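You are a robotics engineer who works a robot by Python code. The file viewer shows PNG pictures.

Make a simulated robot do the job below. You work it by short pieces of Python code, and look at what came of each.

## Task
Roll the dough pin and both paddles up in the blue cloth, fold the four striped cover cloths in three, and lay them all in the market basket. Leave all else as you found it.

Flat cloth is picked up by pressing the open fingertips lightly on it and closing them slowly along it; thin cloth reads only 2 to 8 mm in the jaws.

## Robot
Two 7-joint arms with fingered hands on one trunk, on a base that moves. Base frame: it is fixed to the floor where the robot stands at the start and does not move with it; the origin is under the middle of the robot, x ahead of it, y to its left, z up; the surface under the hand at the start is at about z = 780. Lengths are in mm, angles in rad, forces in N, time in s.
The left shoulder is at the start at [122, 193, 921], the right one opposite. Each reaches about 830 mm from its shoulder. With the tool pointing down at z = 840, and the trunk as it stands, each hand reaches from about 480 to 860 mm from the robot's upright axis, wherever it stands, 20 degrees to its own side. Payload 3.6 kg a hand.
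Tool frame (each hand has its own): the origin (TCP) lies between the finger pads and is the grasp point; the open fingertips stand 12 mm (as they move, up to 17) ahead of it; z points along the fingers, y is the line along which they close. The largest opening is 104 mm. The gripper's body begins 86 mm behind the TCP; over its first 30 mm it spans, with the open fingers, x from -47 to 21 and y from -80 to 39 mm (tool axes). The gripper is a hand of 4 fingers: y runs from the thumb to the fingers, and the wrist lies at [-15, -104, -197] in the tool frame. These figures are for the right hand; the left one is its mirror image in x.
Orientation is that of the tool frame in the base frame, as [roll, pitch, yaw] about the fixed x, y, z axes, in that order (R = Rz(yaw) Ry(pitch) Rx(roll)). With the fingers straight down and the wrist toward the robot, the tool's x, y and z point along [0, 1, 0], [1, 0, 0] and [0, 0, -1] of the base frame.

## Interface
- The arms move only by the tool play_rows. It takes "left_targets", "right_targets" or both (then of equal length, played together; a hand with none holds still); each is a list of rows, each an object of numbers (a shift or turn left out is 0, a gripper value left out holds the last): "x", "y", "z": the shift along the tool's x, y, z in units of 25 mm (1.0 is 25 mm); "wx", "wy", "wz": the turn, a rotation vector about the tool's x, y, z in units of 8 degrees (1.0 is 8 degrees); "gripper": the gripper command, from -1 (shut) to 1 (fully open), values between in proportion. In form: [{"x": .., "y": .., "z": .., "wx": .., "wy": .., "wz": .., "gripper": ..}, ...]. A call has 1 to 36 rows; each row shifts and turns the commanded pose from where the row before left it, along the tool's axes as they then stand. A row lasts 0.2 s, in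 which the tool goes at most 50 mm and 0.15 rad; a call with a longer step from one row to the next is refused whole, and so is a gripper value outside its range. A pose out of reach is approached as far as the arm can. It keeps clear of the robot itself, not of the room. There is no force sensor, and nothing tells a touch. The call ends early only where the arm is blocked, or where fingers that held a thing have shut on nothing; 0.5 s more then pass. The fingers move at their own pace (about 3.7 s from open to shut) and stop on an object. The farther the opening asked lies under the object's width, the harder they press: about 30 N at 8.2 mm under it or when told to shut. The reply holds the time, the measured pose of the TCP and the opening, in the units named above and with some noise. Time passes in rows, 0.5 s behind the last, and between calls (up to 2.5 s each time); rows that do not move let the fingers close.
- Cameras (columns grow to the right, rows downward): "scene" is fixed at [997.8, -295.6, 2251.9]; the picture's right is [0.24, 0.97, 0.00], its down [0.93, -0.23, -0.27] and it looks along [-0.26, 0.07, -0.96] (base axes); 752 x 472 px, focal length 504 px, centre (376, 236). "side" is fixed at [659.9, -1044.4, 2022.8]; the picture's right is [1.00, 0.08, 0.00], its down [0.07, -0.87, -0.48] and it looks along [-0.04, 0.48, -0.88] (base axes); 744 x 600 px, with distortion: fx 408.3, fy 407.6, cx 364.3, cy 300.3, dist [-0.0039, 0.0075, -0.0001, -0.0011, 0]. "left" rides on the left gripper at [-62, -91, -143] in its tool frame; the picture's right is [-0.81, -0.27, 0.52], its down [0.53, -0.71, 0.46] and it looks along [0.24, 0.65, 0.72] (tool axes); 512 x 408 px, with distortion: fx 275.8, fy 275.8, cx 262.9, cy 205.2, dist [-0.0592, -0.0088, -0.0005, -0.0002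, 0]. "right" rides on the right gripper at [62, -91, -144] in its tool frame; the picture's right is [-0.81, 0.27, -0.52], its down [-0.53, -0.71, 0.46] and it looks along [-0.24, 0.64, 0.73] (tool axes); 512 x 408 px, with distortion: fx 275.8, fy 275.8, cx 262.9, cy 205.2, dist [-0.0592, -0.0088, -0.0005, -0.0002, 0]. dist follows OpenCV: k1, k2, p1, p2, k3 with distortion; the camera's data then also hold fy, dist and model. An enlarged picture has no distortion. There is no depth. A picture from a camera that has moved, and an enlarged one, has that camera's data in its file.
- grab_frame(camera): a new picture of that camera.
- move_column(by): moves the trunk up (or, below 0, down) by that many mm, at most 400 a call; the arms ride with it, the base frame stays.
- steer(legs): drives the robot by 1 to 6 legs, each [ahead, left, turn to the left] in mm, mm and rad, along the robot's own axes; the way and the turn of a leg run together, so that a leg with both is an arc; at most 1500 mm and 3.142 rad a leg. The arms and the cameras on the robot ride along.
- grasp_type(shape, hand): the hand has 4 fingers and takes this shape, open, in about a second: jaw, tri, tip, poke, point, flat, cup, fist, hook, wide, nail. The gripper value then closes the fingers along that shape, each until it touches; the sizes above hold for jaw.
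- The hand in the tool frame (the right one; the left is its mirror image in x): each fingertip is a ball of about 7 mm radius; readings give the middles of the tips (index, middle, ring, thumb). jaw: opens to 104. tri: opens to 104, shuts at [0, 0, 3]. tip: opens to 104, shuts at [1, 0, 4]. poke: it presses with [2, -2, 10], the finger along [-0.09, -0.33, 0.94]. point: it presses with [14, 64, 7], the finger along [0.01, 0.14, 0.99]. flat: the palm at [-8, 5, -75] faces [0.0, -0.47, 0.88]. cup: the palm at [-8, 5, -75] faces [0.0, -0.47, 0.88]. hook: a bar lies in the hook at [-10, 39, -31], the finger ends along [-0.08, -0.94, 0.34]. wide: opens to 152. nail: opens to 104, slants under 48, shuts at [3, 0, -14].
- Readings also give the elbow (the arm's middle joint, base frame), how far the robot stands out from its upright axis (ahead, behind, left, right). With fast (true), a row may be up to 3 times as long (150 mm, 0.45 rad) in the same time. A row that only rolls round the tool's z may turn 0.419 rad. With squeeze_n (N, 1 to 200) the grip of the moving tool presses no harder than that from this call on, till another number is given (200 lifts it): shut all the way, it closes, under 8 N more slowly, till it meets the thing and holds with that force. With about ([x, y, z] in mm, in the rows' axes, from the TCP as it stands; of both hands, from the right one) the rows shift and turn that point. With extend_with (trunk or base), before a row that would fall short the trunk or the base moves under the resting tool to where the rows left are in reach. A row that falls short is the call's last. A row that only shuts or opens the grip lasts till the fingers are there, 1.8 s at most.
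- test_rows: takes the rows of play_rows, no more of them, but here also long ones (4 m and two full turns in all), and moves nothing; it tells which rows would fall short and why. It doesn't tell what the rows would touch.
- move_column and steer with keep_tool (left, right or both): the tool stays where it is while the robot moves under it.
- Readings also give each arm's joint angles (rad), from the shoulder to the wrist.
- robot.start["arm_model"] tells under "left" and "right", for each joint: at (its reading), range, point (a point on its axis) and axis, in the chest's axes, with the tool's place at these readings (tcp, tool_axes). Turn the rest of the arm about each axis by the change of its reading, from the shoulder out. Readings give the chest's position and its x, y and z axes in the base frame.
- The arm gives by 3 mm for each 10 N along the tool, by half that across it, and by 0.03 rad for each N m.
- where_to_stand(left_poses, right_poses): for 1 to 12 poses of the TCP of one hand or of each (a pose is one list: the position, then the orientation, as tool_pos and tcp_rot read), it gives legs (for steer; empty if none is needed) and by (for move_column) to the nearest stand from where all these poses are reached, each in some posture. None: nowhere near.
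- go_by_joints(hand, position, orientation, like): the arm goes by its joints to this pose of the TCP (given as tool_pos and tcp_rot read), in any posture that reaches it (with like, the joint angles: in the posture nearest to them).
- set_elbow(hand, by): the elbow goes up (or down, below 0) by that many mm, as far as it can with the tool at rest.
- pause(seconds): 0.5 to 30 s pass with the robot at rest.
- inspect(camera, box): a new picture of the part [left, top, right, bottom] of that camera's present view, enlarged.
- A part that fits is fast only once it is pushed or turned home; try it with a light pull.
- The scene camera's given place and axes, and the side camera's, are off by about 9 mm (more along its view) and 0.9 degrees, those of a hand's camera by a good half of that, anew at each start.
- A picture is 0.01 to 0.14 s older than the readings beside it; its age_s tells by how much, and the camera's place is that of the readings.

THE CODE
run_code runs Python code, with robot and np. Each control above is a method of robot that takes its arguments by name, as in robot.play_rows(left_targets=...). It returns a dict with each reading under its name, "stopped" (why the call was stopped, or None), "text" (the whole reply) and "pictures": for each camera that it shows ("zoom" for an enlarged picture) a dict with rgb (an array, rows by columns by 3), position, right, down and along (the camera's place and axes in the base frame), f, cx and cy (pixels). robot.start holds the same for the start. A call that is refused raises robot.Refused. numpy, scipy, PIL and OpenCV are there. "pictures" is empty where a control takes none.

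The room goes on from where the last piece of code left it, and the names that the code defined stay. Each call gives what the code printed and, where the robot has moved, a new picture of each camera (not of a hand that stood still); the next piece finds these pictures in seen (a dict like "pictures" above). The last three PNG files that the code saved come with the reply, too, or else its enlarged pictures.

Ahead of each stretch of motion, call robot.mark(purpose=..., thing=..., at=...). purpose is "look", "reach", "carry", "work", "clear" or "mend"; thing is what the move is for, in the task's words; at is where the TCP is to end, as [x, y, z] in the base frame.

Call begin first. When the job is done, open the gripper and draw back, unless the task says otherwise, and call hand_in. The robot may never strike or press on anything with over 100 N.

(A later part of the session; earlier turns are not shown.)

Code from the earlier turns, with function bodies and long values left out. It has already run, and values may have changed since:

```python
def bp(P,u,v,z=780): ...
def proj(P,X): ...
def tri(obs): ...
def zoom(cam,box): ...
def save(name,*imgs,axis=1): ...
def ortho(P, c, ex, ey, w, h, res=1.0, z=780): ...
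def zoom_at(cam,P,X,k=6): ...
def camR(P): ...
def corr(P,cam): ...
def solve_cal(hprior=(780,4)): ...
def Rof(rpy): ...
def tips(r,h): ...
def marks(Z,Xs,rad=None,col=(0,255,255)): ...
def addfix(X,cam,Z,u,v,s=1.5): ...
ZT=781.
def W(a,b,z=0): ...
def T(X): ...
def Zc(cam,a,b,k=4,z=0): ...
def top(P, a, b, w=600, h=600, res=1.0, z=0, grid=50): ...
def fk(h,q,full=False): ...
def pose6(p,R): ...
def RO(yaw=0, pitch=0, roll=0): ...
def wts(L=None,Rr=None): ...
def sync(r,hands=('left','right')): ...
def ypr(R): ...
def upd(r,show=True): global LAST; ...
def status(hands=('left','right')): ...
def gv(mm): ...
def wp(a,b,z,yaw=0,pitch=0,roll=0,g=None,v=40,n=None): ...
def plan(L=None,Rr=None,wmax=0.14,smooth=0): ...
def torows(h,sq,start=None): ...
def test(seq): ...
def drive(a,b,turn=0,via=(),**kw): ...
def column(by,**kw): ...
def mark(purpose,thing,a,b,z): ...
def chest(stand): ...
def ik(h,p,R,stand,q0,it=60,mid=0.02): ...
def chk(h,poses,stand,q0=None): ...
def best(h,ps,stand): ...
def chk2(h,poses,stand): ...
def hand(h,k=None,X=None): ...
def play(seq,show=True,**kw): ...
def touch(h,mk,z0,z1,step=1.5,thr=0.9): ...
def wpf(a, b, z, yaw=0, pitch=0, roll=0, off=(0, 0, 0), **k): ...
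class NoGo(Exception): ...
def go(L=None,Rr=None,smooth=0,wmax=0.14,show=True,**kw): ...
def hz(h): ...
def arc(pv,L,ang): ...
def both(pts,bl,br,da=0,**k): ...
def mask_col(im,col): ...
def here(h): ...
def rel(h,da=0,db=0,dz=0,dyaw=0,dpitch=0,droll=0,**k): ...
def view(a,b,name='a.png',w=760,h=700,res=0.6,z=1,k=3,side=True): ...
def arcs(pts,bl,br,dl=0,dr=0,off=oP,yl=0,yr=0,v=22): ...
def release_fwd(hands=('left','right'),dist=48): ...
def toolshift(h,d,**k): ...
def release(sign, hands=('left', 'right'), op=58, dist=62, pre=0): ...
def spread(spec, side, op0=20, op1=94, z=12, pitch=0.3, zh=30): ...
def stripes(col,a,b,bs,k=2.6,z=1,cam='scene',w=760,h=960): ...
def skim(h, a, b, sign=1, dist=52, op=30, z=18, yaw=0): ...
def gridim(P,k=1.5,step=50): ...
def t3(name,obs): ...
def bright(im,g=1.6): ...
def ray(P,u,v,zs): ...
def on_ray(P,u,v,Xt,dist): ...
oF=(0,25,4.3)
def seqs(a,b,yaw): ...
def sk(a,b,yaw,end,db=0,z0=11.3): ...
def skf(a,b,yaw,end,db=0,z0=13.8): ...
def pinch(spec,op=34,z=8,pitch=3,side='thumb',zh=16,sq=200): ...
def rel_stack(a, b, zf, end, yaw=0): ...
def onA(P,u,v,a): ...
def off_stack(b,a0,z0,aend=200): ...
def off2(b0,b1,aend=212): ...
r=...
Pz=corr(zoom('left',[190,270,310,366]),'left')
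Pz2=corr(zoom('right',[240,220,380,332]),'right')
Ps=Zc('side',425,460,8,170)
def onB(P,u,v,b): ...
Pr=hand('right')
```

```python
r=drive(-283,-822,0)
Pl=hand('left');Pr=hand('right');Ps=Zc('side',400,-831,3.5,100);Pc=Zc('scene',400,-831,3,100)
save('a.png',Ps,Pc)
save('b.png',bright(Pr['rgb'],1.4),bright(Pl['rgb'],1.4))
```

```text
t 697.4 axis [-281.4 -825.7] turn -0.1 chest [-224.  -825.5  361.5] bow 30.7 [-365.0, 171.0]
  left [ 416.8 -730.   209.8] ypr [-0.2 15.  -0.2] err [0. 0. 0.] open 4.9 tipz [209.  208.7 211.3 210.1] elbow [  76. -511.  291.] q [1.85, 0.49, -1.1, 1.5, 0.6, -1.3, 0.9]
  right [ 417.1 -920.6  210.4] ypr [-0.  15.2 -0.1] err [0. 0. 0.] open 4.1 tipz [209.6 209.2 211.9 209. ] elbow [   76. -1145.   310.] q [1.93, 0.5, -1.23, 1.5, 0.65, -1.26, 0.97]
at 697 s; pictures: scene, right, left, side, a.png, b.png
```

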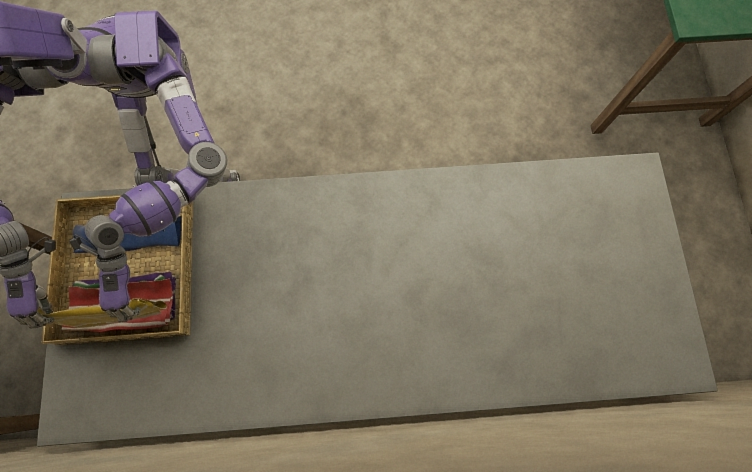

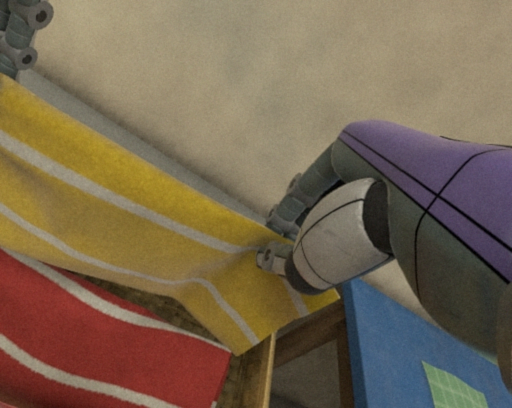

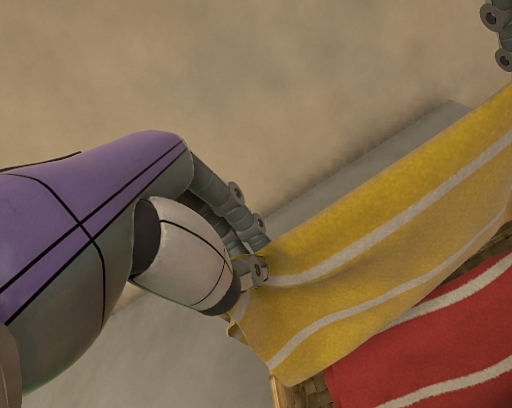

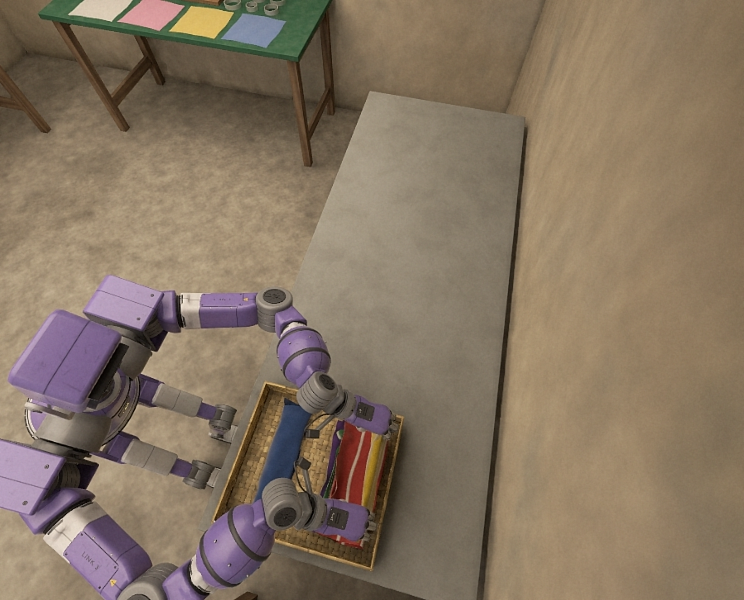

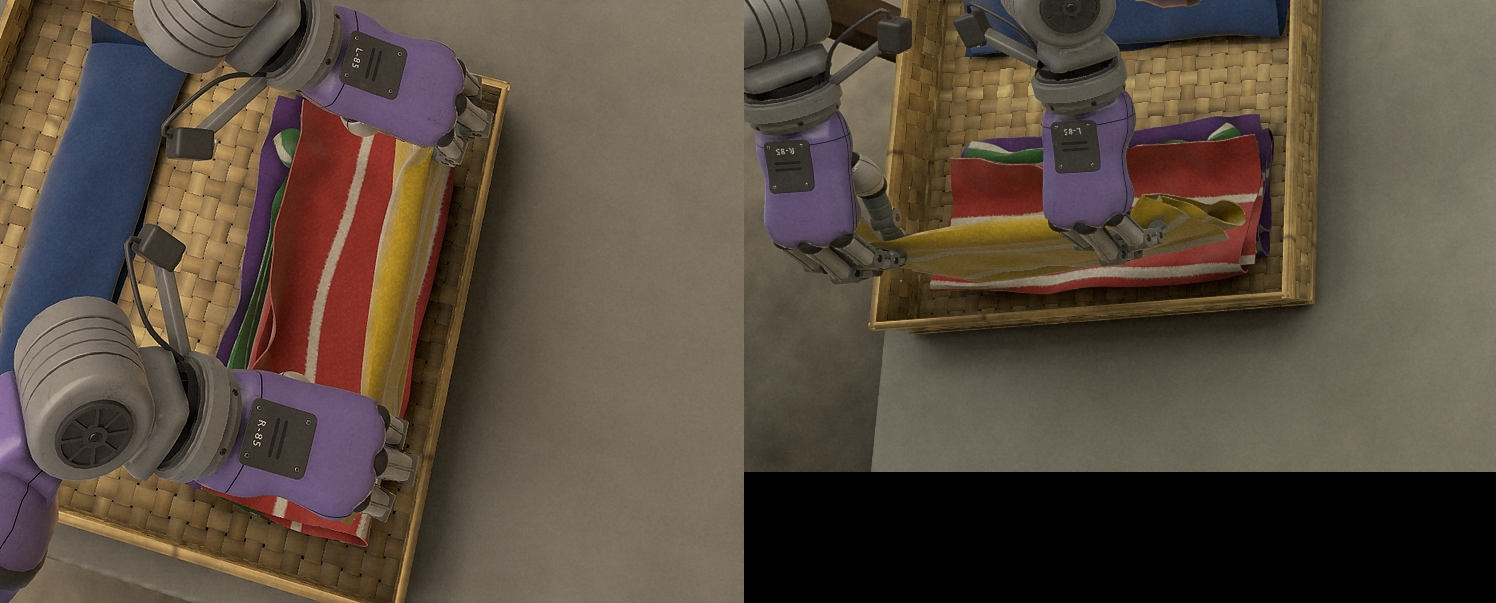

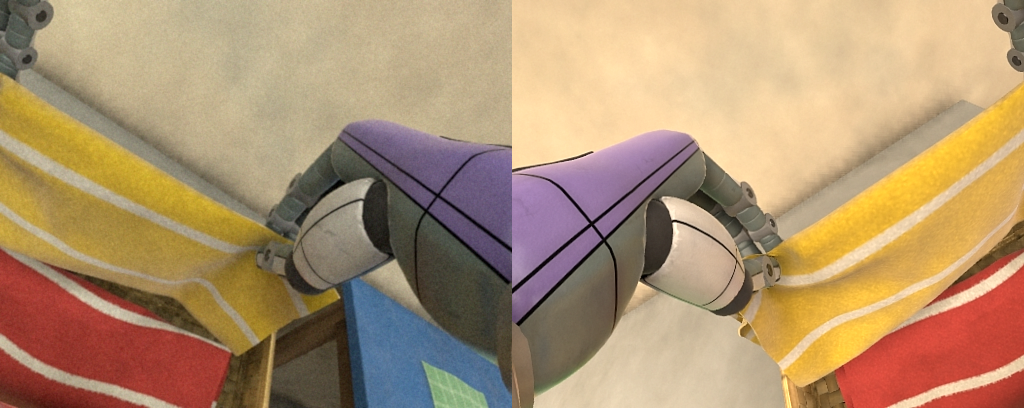

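```python
mark('carry','yellow striped cloth',318,-739,58)
pts=[(418,176,15,18),(419,148,15,12),(393,136,16,12),(359,104,20,14),(329,71,24,12),(318,58,27,8)]
r=go([wp(p[0],-738.6,p[1],0,p[2],v=p[3]) for p in pts],[wp(p[0],-929.2,p[1],0,p[2],v=p[3]) for p in pts],smooth=1)
view(350,-831,'b.png',w=800,h=460,res=0.5,z=45,k=3.5)
save('a.png',bright(hand('right')['rgb'],1.4),bright(hand('left')['rgb'],1.4))
```

```text
t 701.7 axis [-281.4 -825.7] turn -0.1 chest [-224.2 -825.7  362.4] bow 30.6 [-365.0, 171.0]
  left [ 317.3 -738.8   57.9] ypr [ 0.  26.9 -0.1] err [-0.7 -0.2 -0.1] open 4.3 tipz [59.3 59.  60.2 57.5] elbow [   2. -466.  188.] q [1.4, 0.65, -1.26, 1.93, -0.06, -1.24, 1.35]
  right [ 317.5 -929.5   58.3] ypr [-0.  26.8 -0. ] err [-0.5 -0.3  0.3] open 4.1 tipz [60.1 59.3 60.6 56.6] elbow [    4. -1201.   210.] q [1.49, 0.71, -1.36, 1.94, -0.02, -1.21, 1.42]
at 702 s; pictures: scene, right, left, side, b.png, a.png
```

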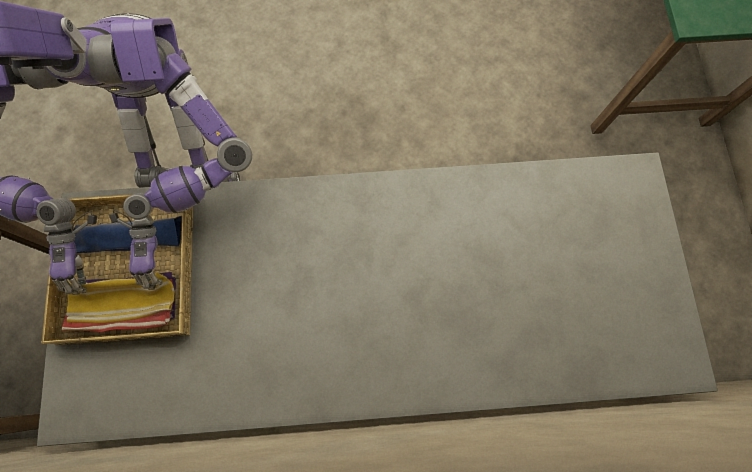

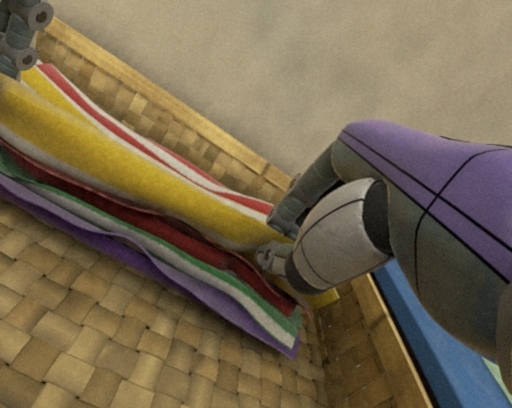

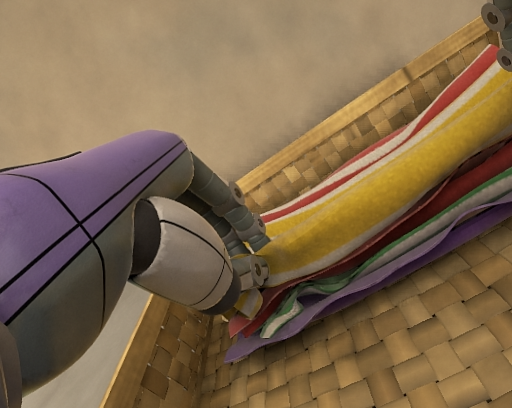

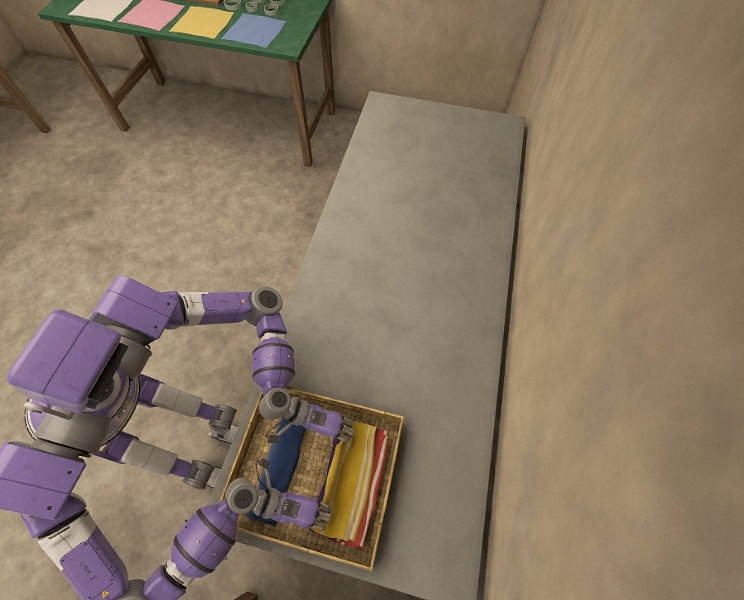

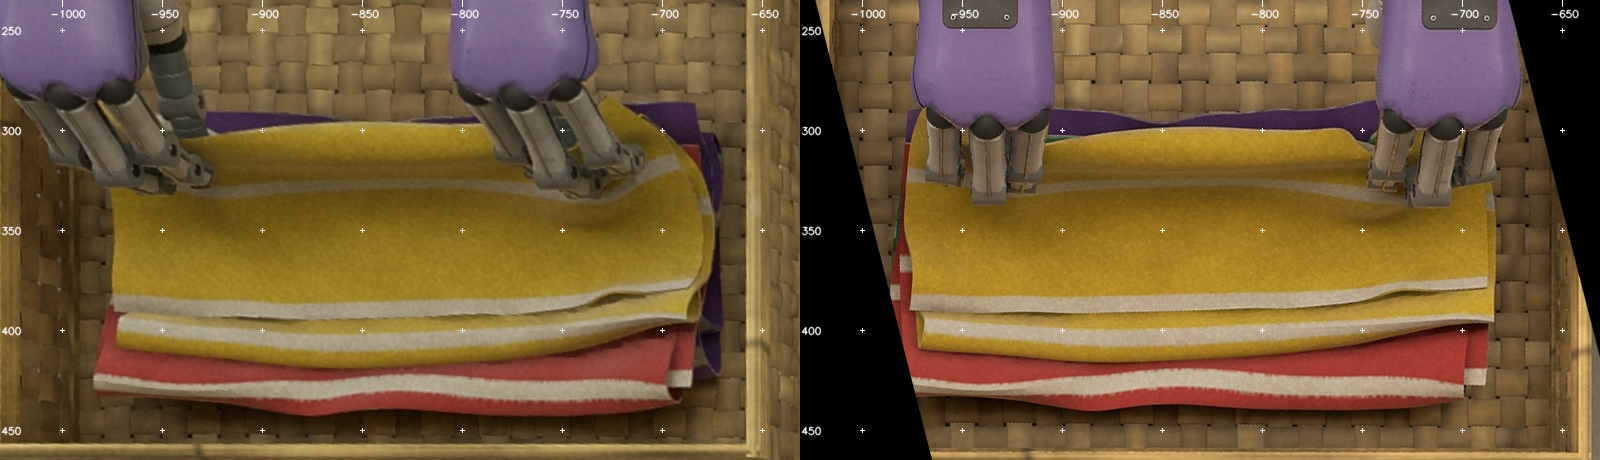

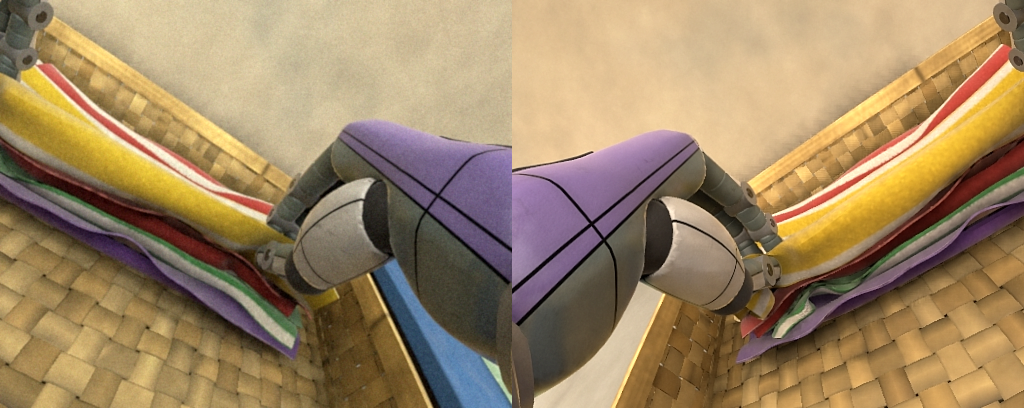

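```python
mark('clear','yellow striped cloth',200,-700,200)
r=go([wpf(328,-738.6,61,0,6,off=oF,g=(6,46),n=8)],[wpf(328,-929.2,61,0,6,off=oF,g=(6,46),n=8)])
view(350,-831,'b.png',w=800,h=460,res=0.5,z=45,k=3.5)
save('a.png',bright(hand('right')['rgb'],1.4),bright(hand('left')['rgb'],1.4))
```

```text
t 703.8 axis [-281.4 -825.7] turn -0.1 chest [-224.1 -825.7  361.7] bow 30.7 [-365.0, 171.0]
  left [ 302.3 -738.9   63.4] ypr [-0.   6.2  0.2] err [-0.4 -0.3  0.7] open 45.2 tipz [62.6 62.5 66.3 57.2] elbow [  31. -477.  218.] q [1.55, 0.61, -1.2, 1.85, 0.47, -1.39, 1.14]
  right [ 301.7 -929.1   62.9] ypr [-0.   5.8  0. ] err [-1.   0.1  0.2] open 44.9 tipz [61.6 61.5 65.9 56.5] elbow [   28. -1192.   241.] q [1.64, 0.68, -1.31, 1.86, 0.53, -1.32, 1.19]
at 704 s; pictures: scene, right, left, side, b.png, a.png
```

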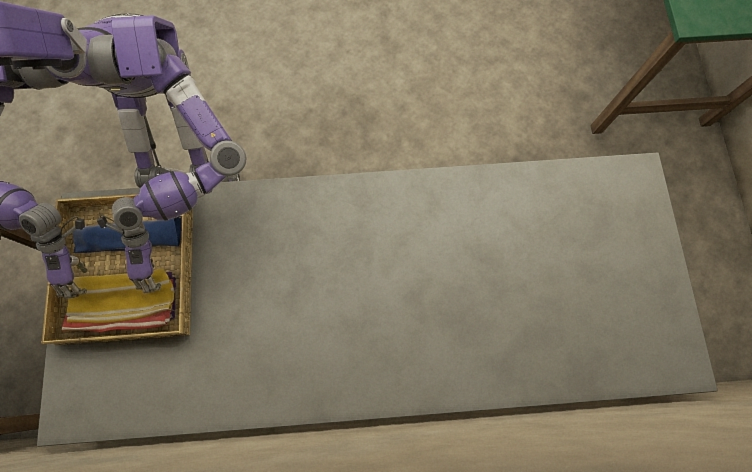

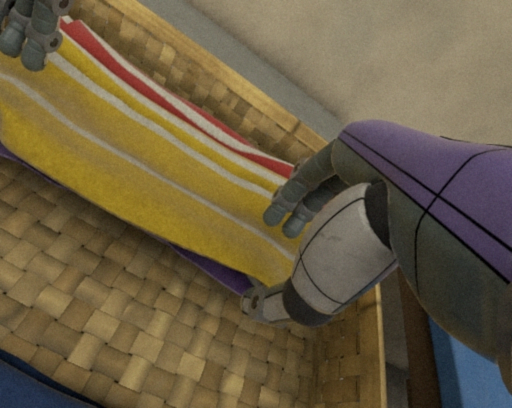

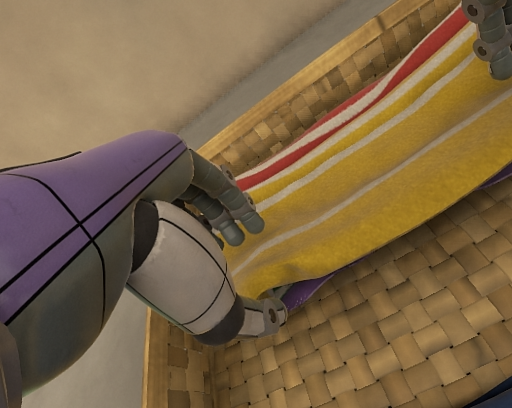

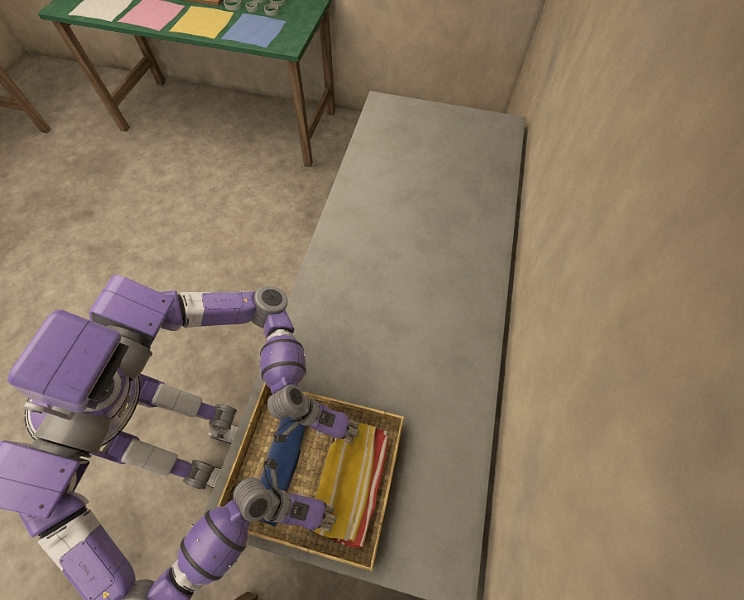

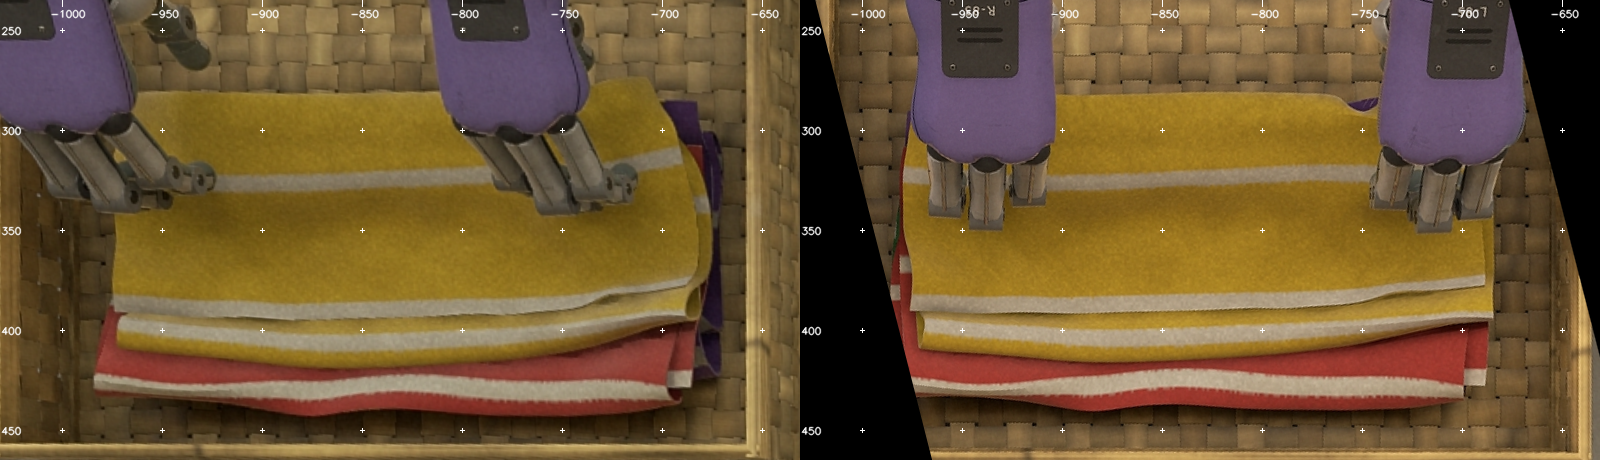

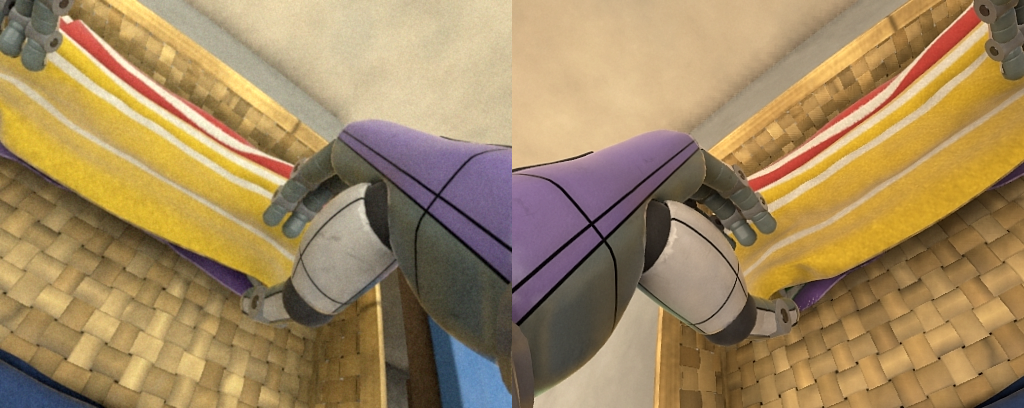

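```python
mark('clear','yellow striped cloth',215,-690,235)
r=go([wp(294,-738.6,84,0,5,v=11),wp(262,-725,150,0,6,g=(46,80),v=20),wp(215,-690,235,0,10,g=104,v=22)],[wp(294,-929.2,84,0,5,v=11),wp(262,-938,150,0,6,g=(46,80),v=20),wp(215,-962,235,0,10,g=104,v=22)],smooth=2)
view(260,-831,'b.png',w=800,h=800,res=0.6,z=35,k=3)
save('a.png',bright(hand('right')['rgb'],1.3),bright(hand('left')['rgb'],1.3))
save('c.png',bright(Zc('side',360,-965,7,30)['rgb'],1.4),bright(Zc('scene',360,-720,7,30)['rgb'],1.4))
```

```text
t 706.6 axis [-281.5 -825.7] turn -0.1 chest [-224.1 -825.7  361.8] bow 30.7 [-365.0, 171.0]
  left [ 214.6 -690.1  234.7] ypr [ 0.1 10.2  0.1] err [-0.4 -0.1 -0.3] open 103.8 tipz [242.3 241.2 244.6 222.1] elbow [  15. -420.  289.] q [1.75, 0.83, -0.94, 2.33, 0.81, -1.77, 1.17]
  right [ 214.2 -962.1  235.1] ypr [-0.1 10.1  0.1] err [-0.8 -0.1  0.1] open 101.5 tipz [242.6 242.2 245.4 222.9] elbow [    9. -1243.   317.] q [1.89, 0.88, -1.09, 2.32, 0.86, -1.69, 1.24]
at 707 s; pictures: scene, right, left, side, b.png, a.png, c.png
```

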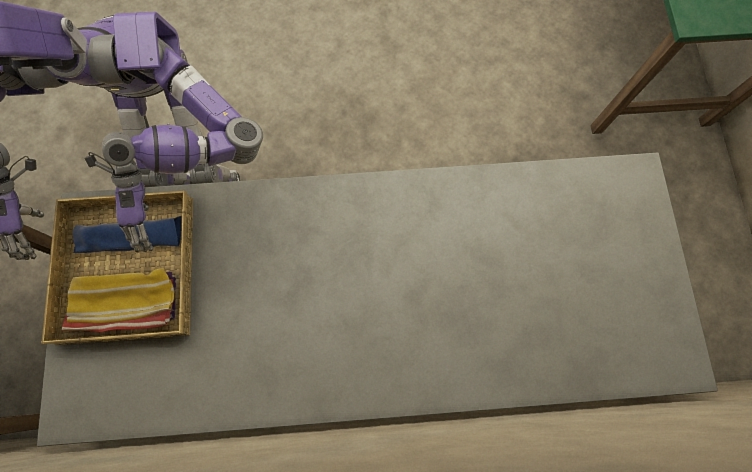

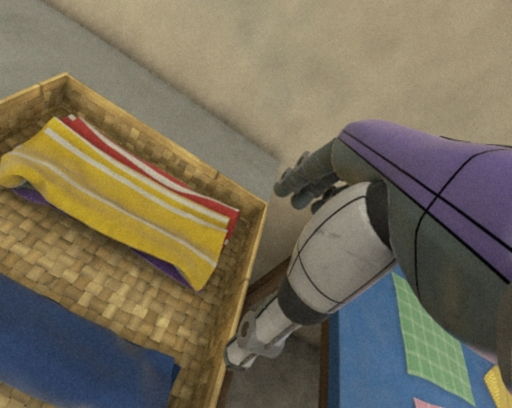

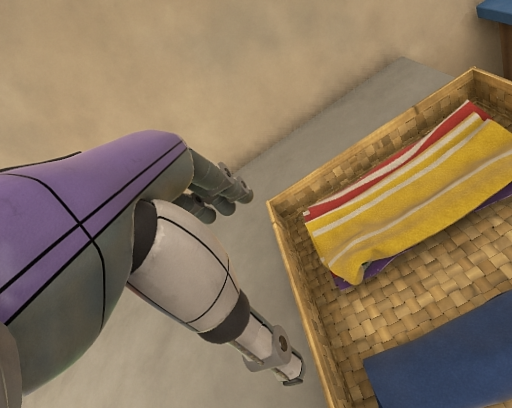

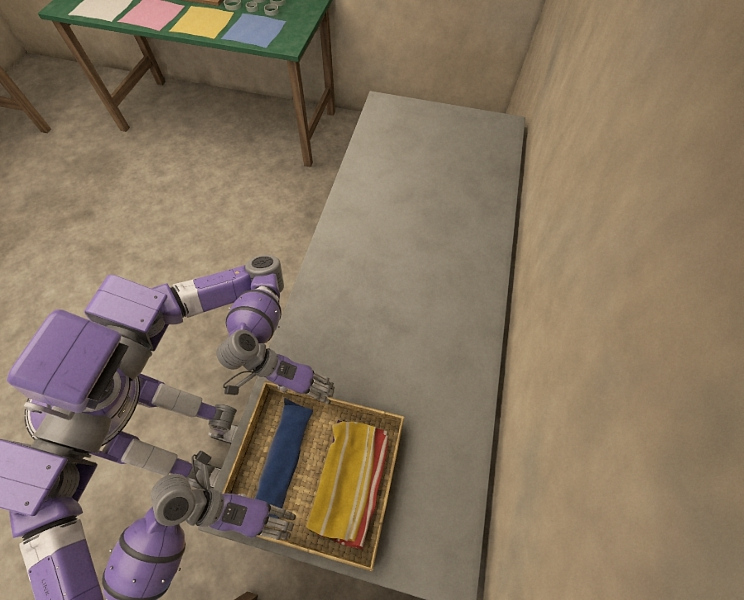

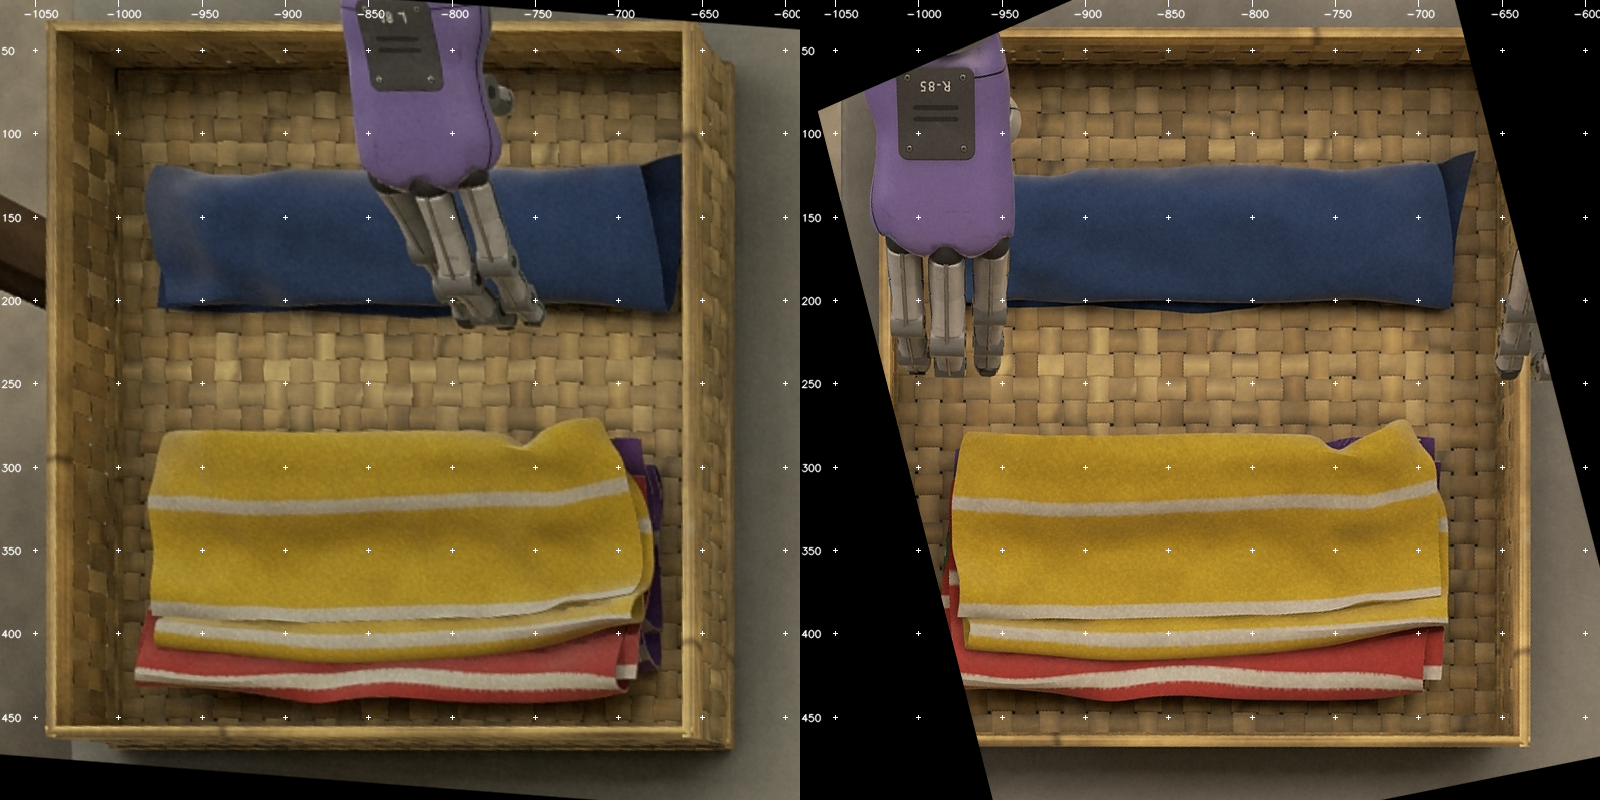

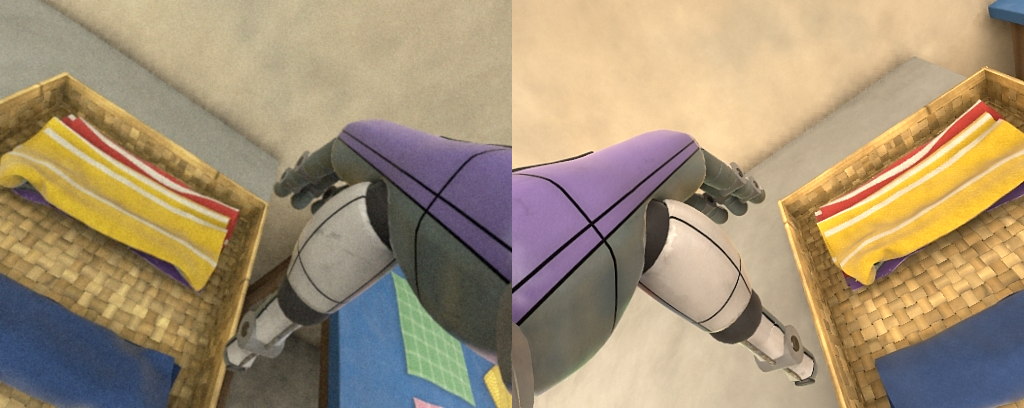

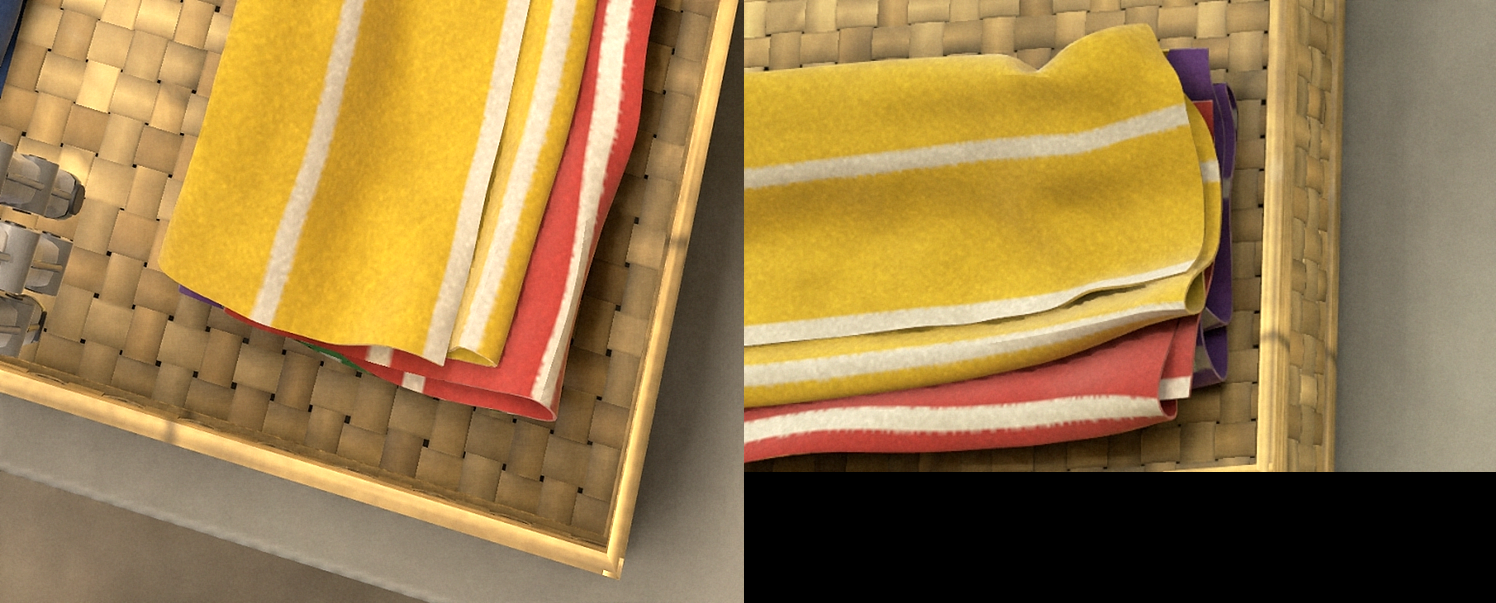

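```python
S=robot.start['pictures']
sc=robot.grab_frame(camera='scene')['pictures']['scene']; sd=robot.grab_frame(camera='side')['pictures']['side']
save('a.png',S['scene']['rgb'],sc['rgb'])
save('b.png',S['side']['rgb'],sd['rgb'])
Pl=hand('left');Pr=hand('right');Pc=Zc('scene',360,-720,7,30);Ps=Zc('side',360,-965,7,30)
t3('yellow near-left corner',[(Pc,1150-744,27),(Pl,357,284)])
t3('yellow flap right corner',[(Ps,447,364),(Pr,226,228)])
t3('red far right corner',[(Ps,556,415),(Pr,240,211)])
save('c.png',bright(hand('right',3,W(160,-975,20))['rgb'],1.6),bright(hand('left',3,W(165,-690,20))['rgb'],1.6),bright(Zc('side',160,-700,8,20)['rgb'],1.5))
```

```text
yellow near-left corner [ 274.7 -711.9   37.8] [np.float64(2.683546099888794), np.float64(2.6835460998888605)]
yellow flap right corner [ 391.6 -974.7   43.3] [np.float64(0.769064230755534), np.float64(0.769064230755834)]
red far right corner [ 433.2 -981.8   51.8] [np.float64(1.2258497291902517), np.float64(1.2258497291898323)]
at 707 s; pictures: a.png, b.png, c.png
```

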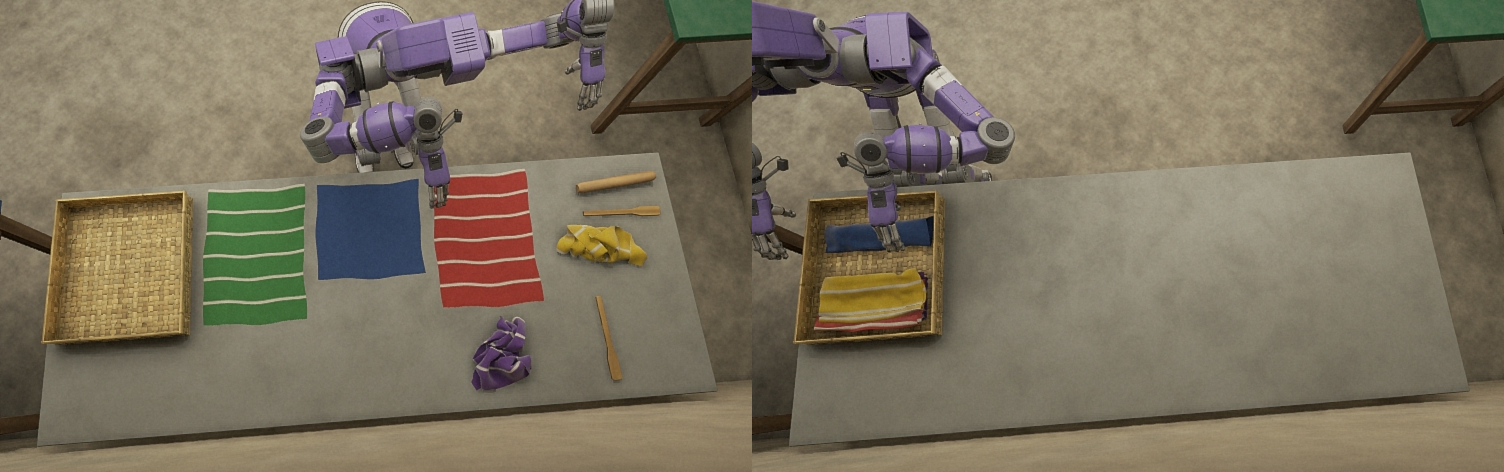

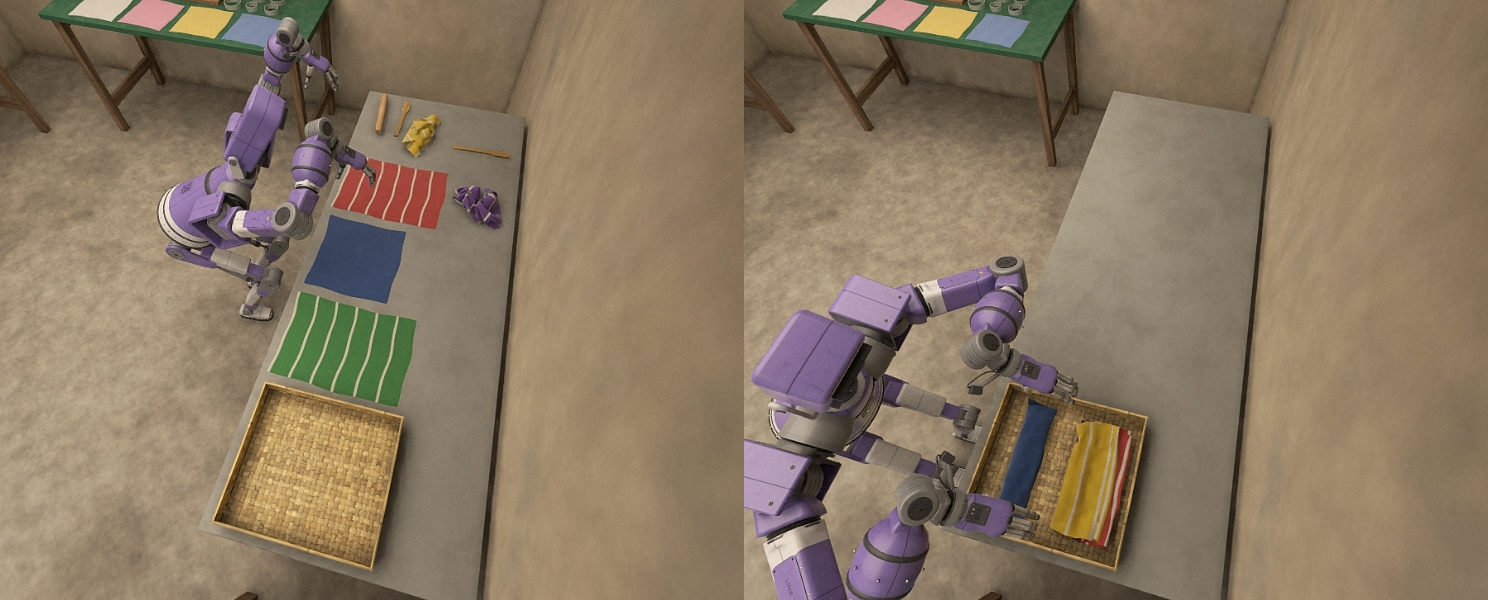

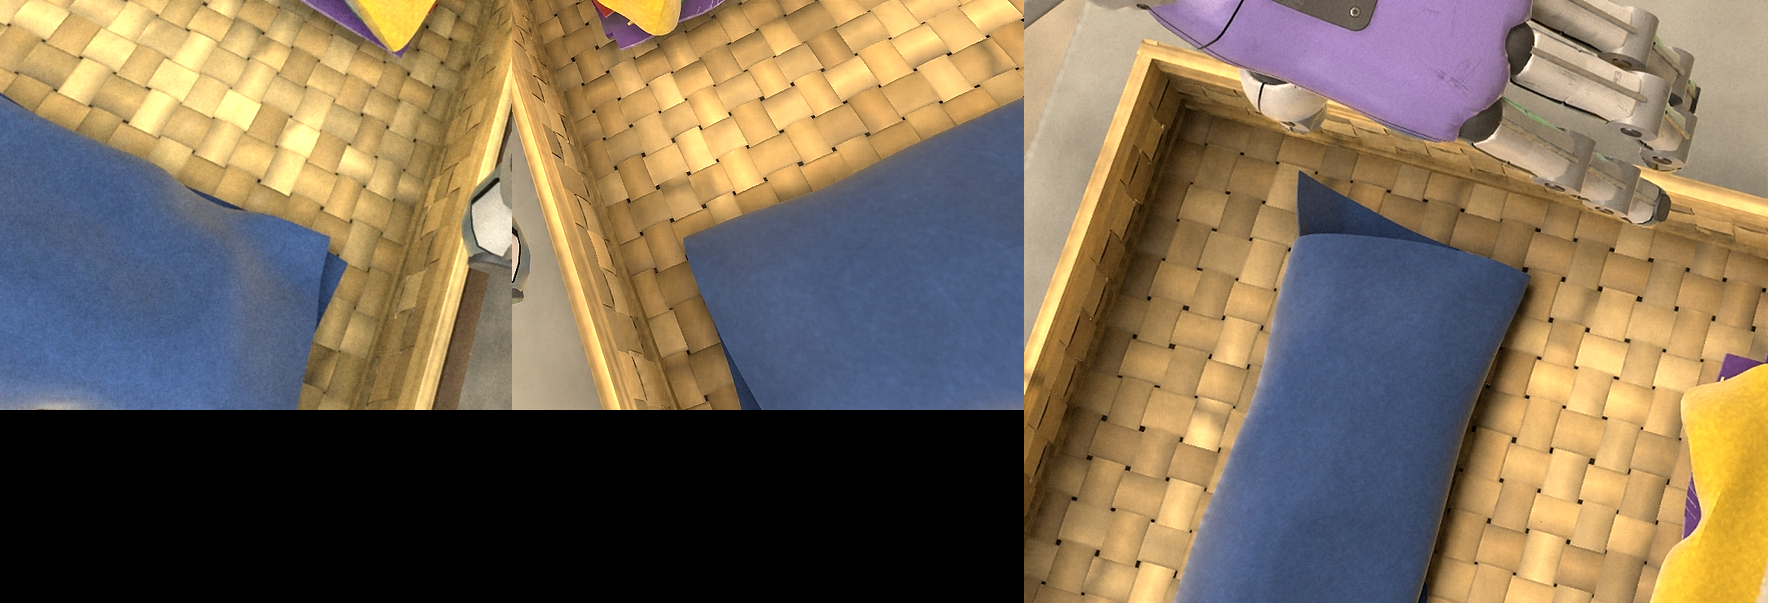

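Request:
hand_in()

```text
Handed in.
```

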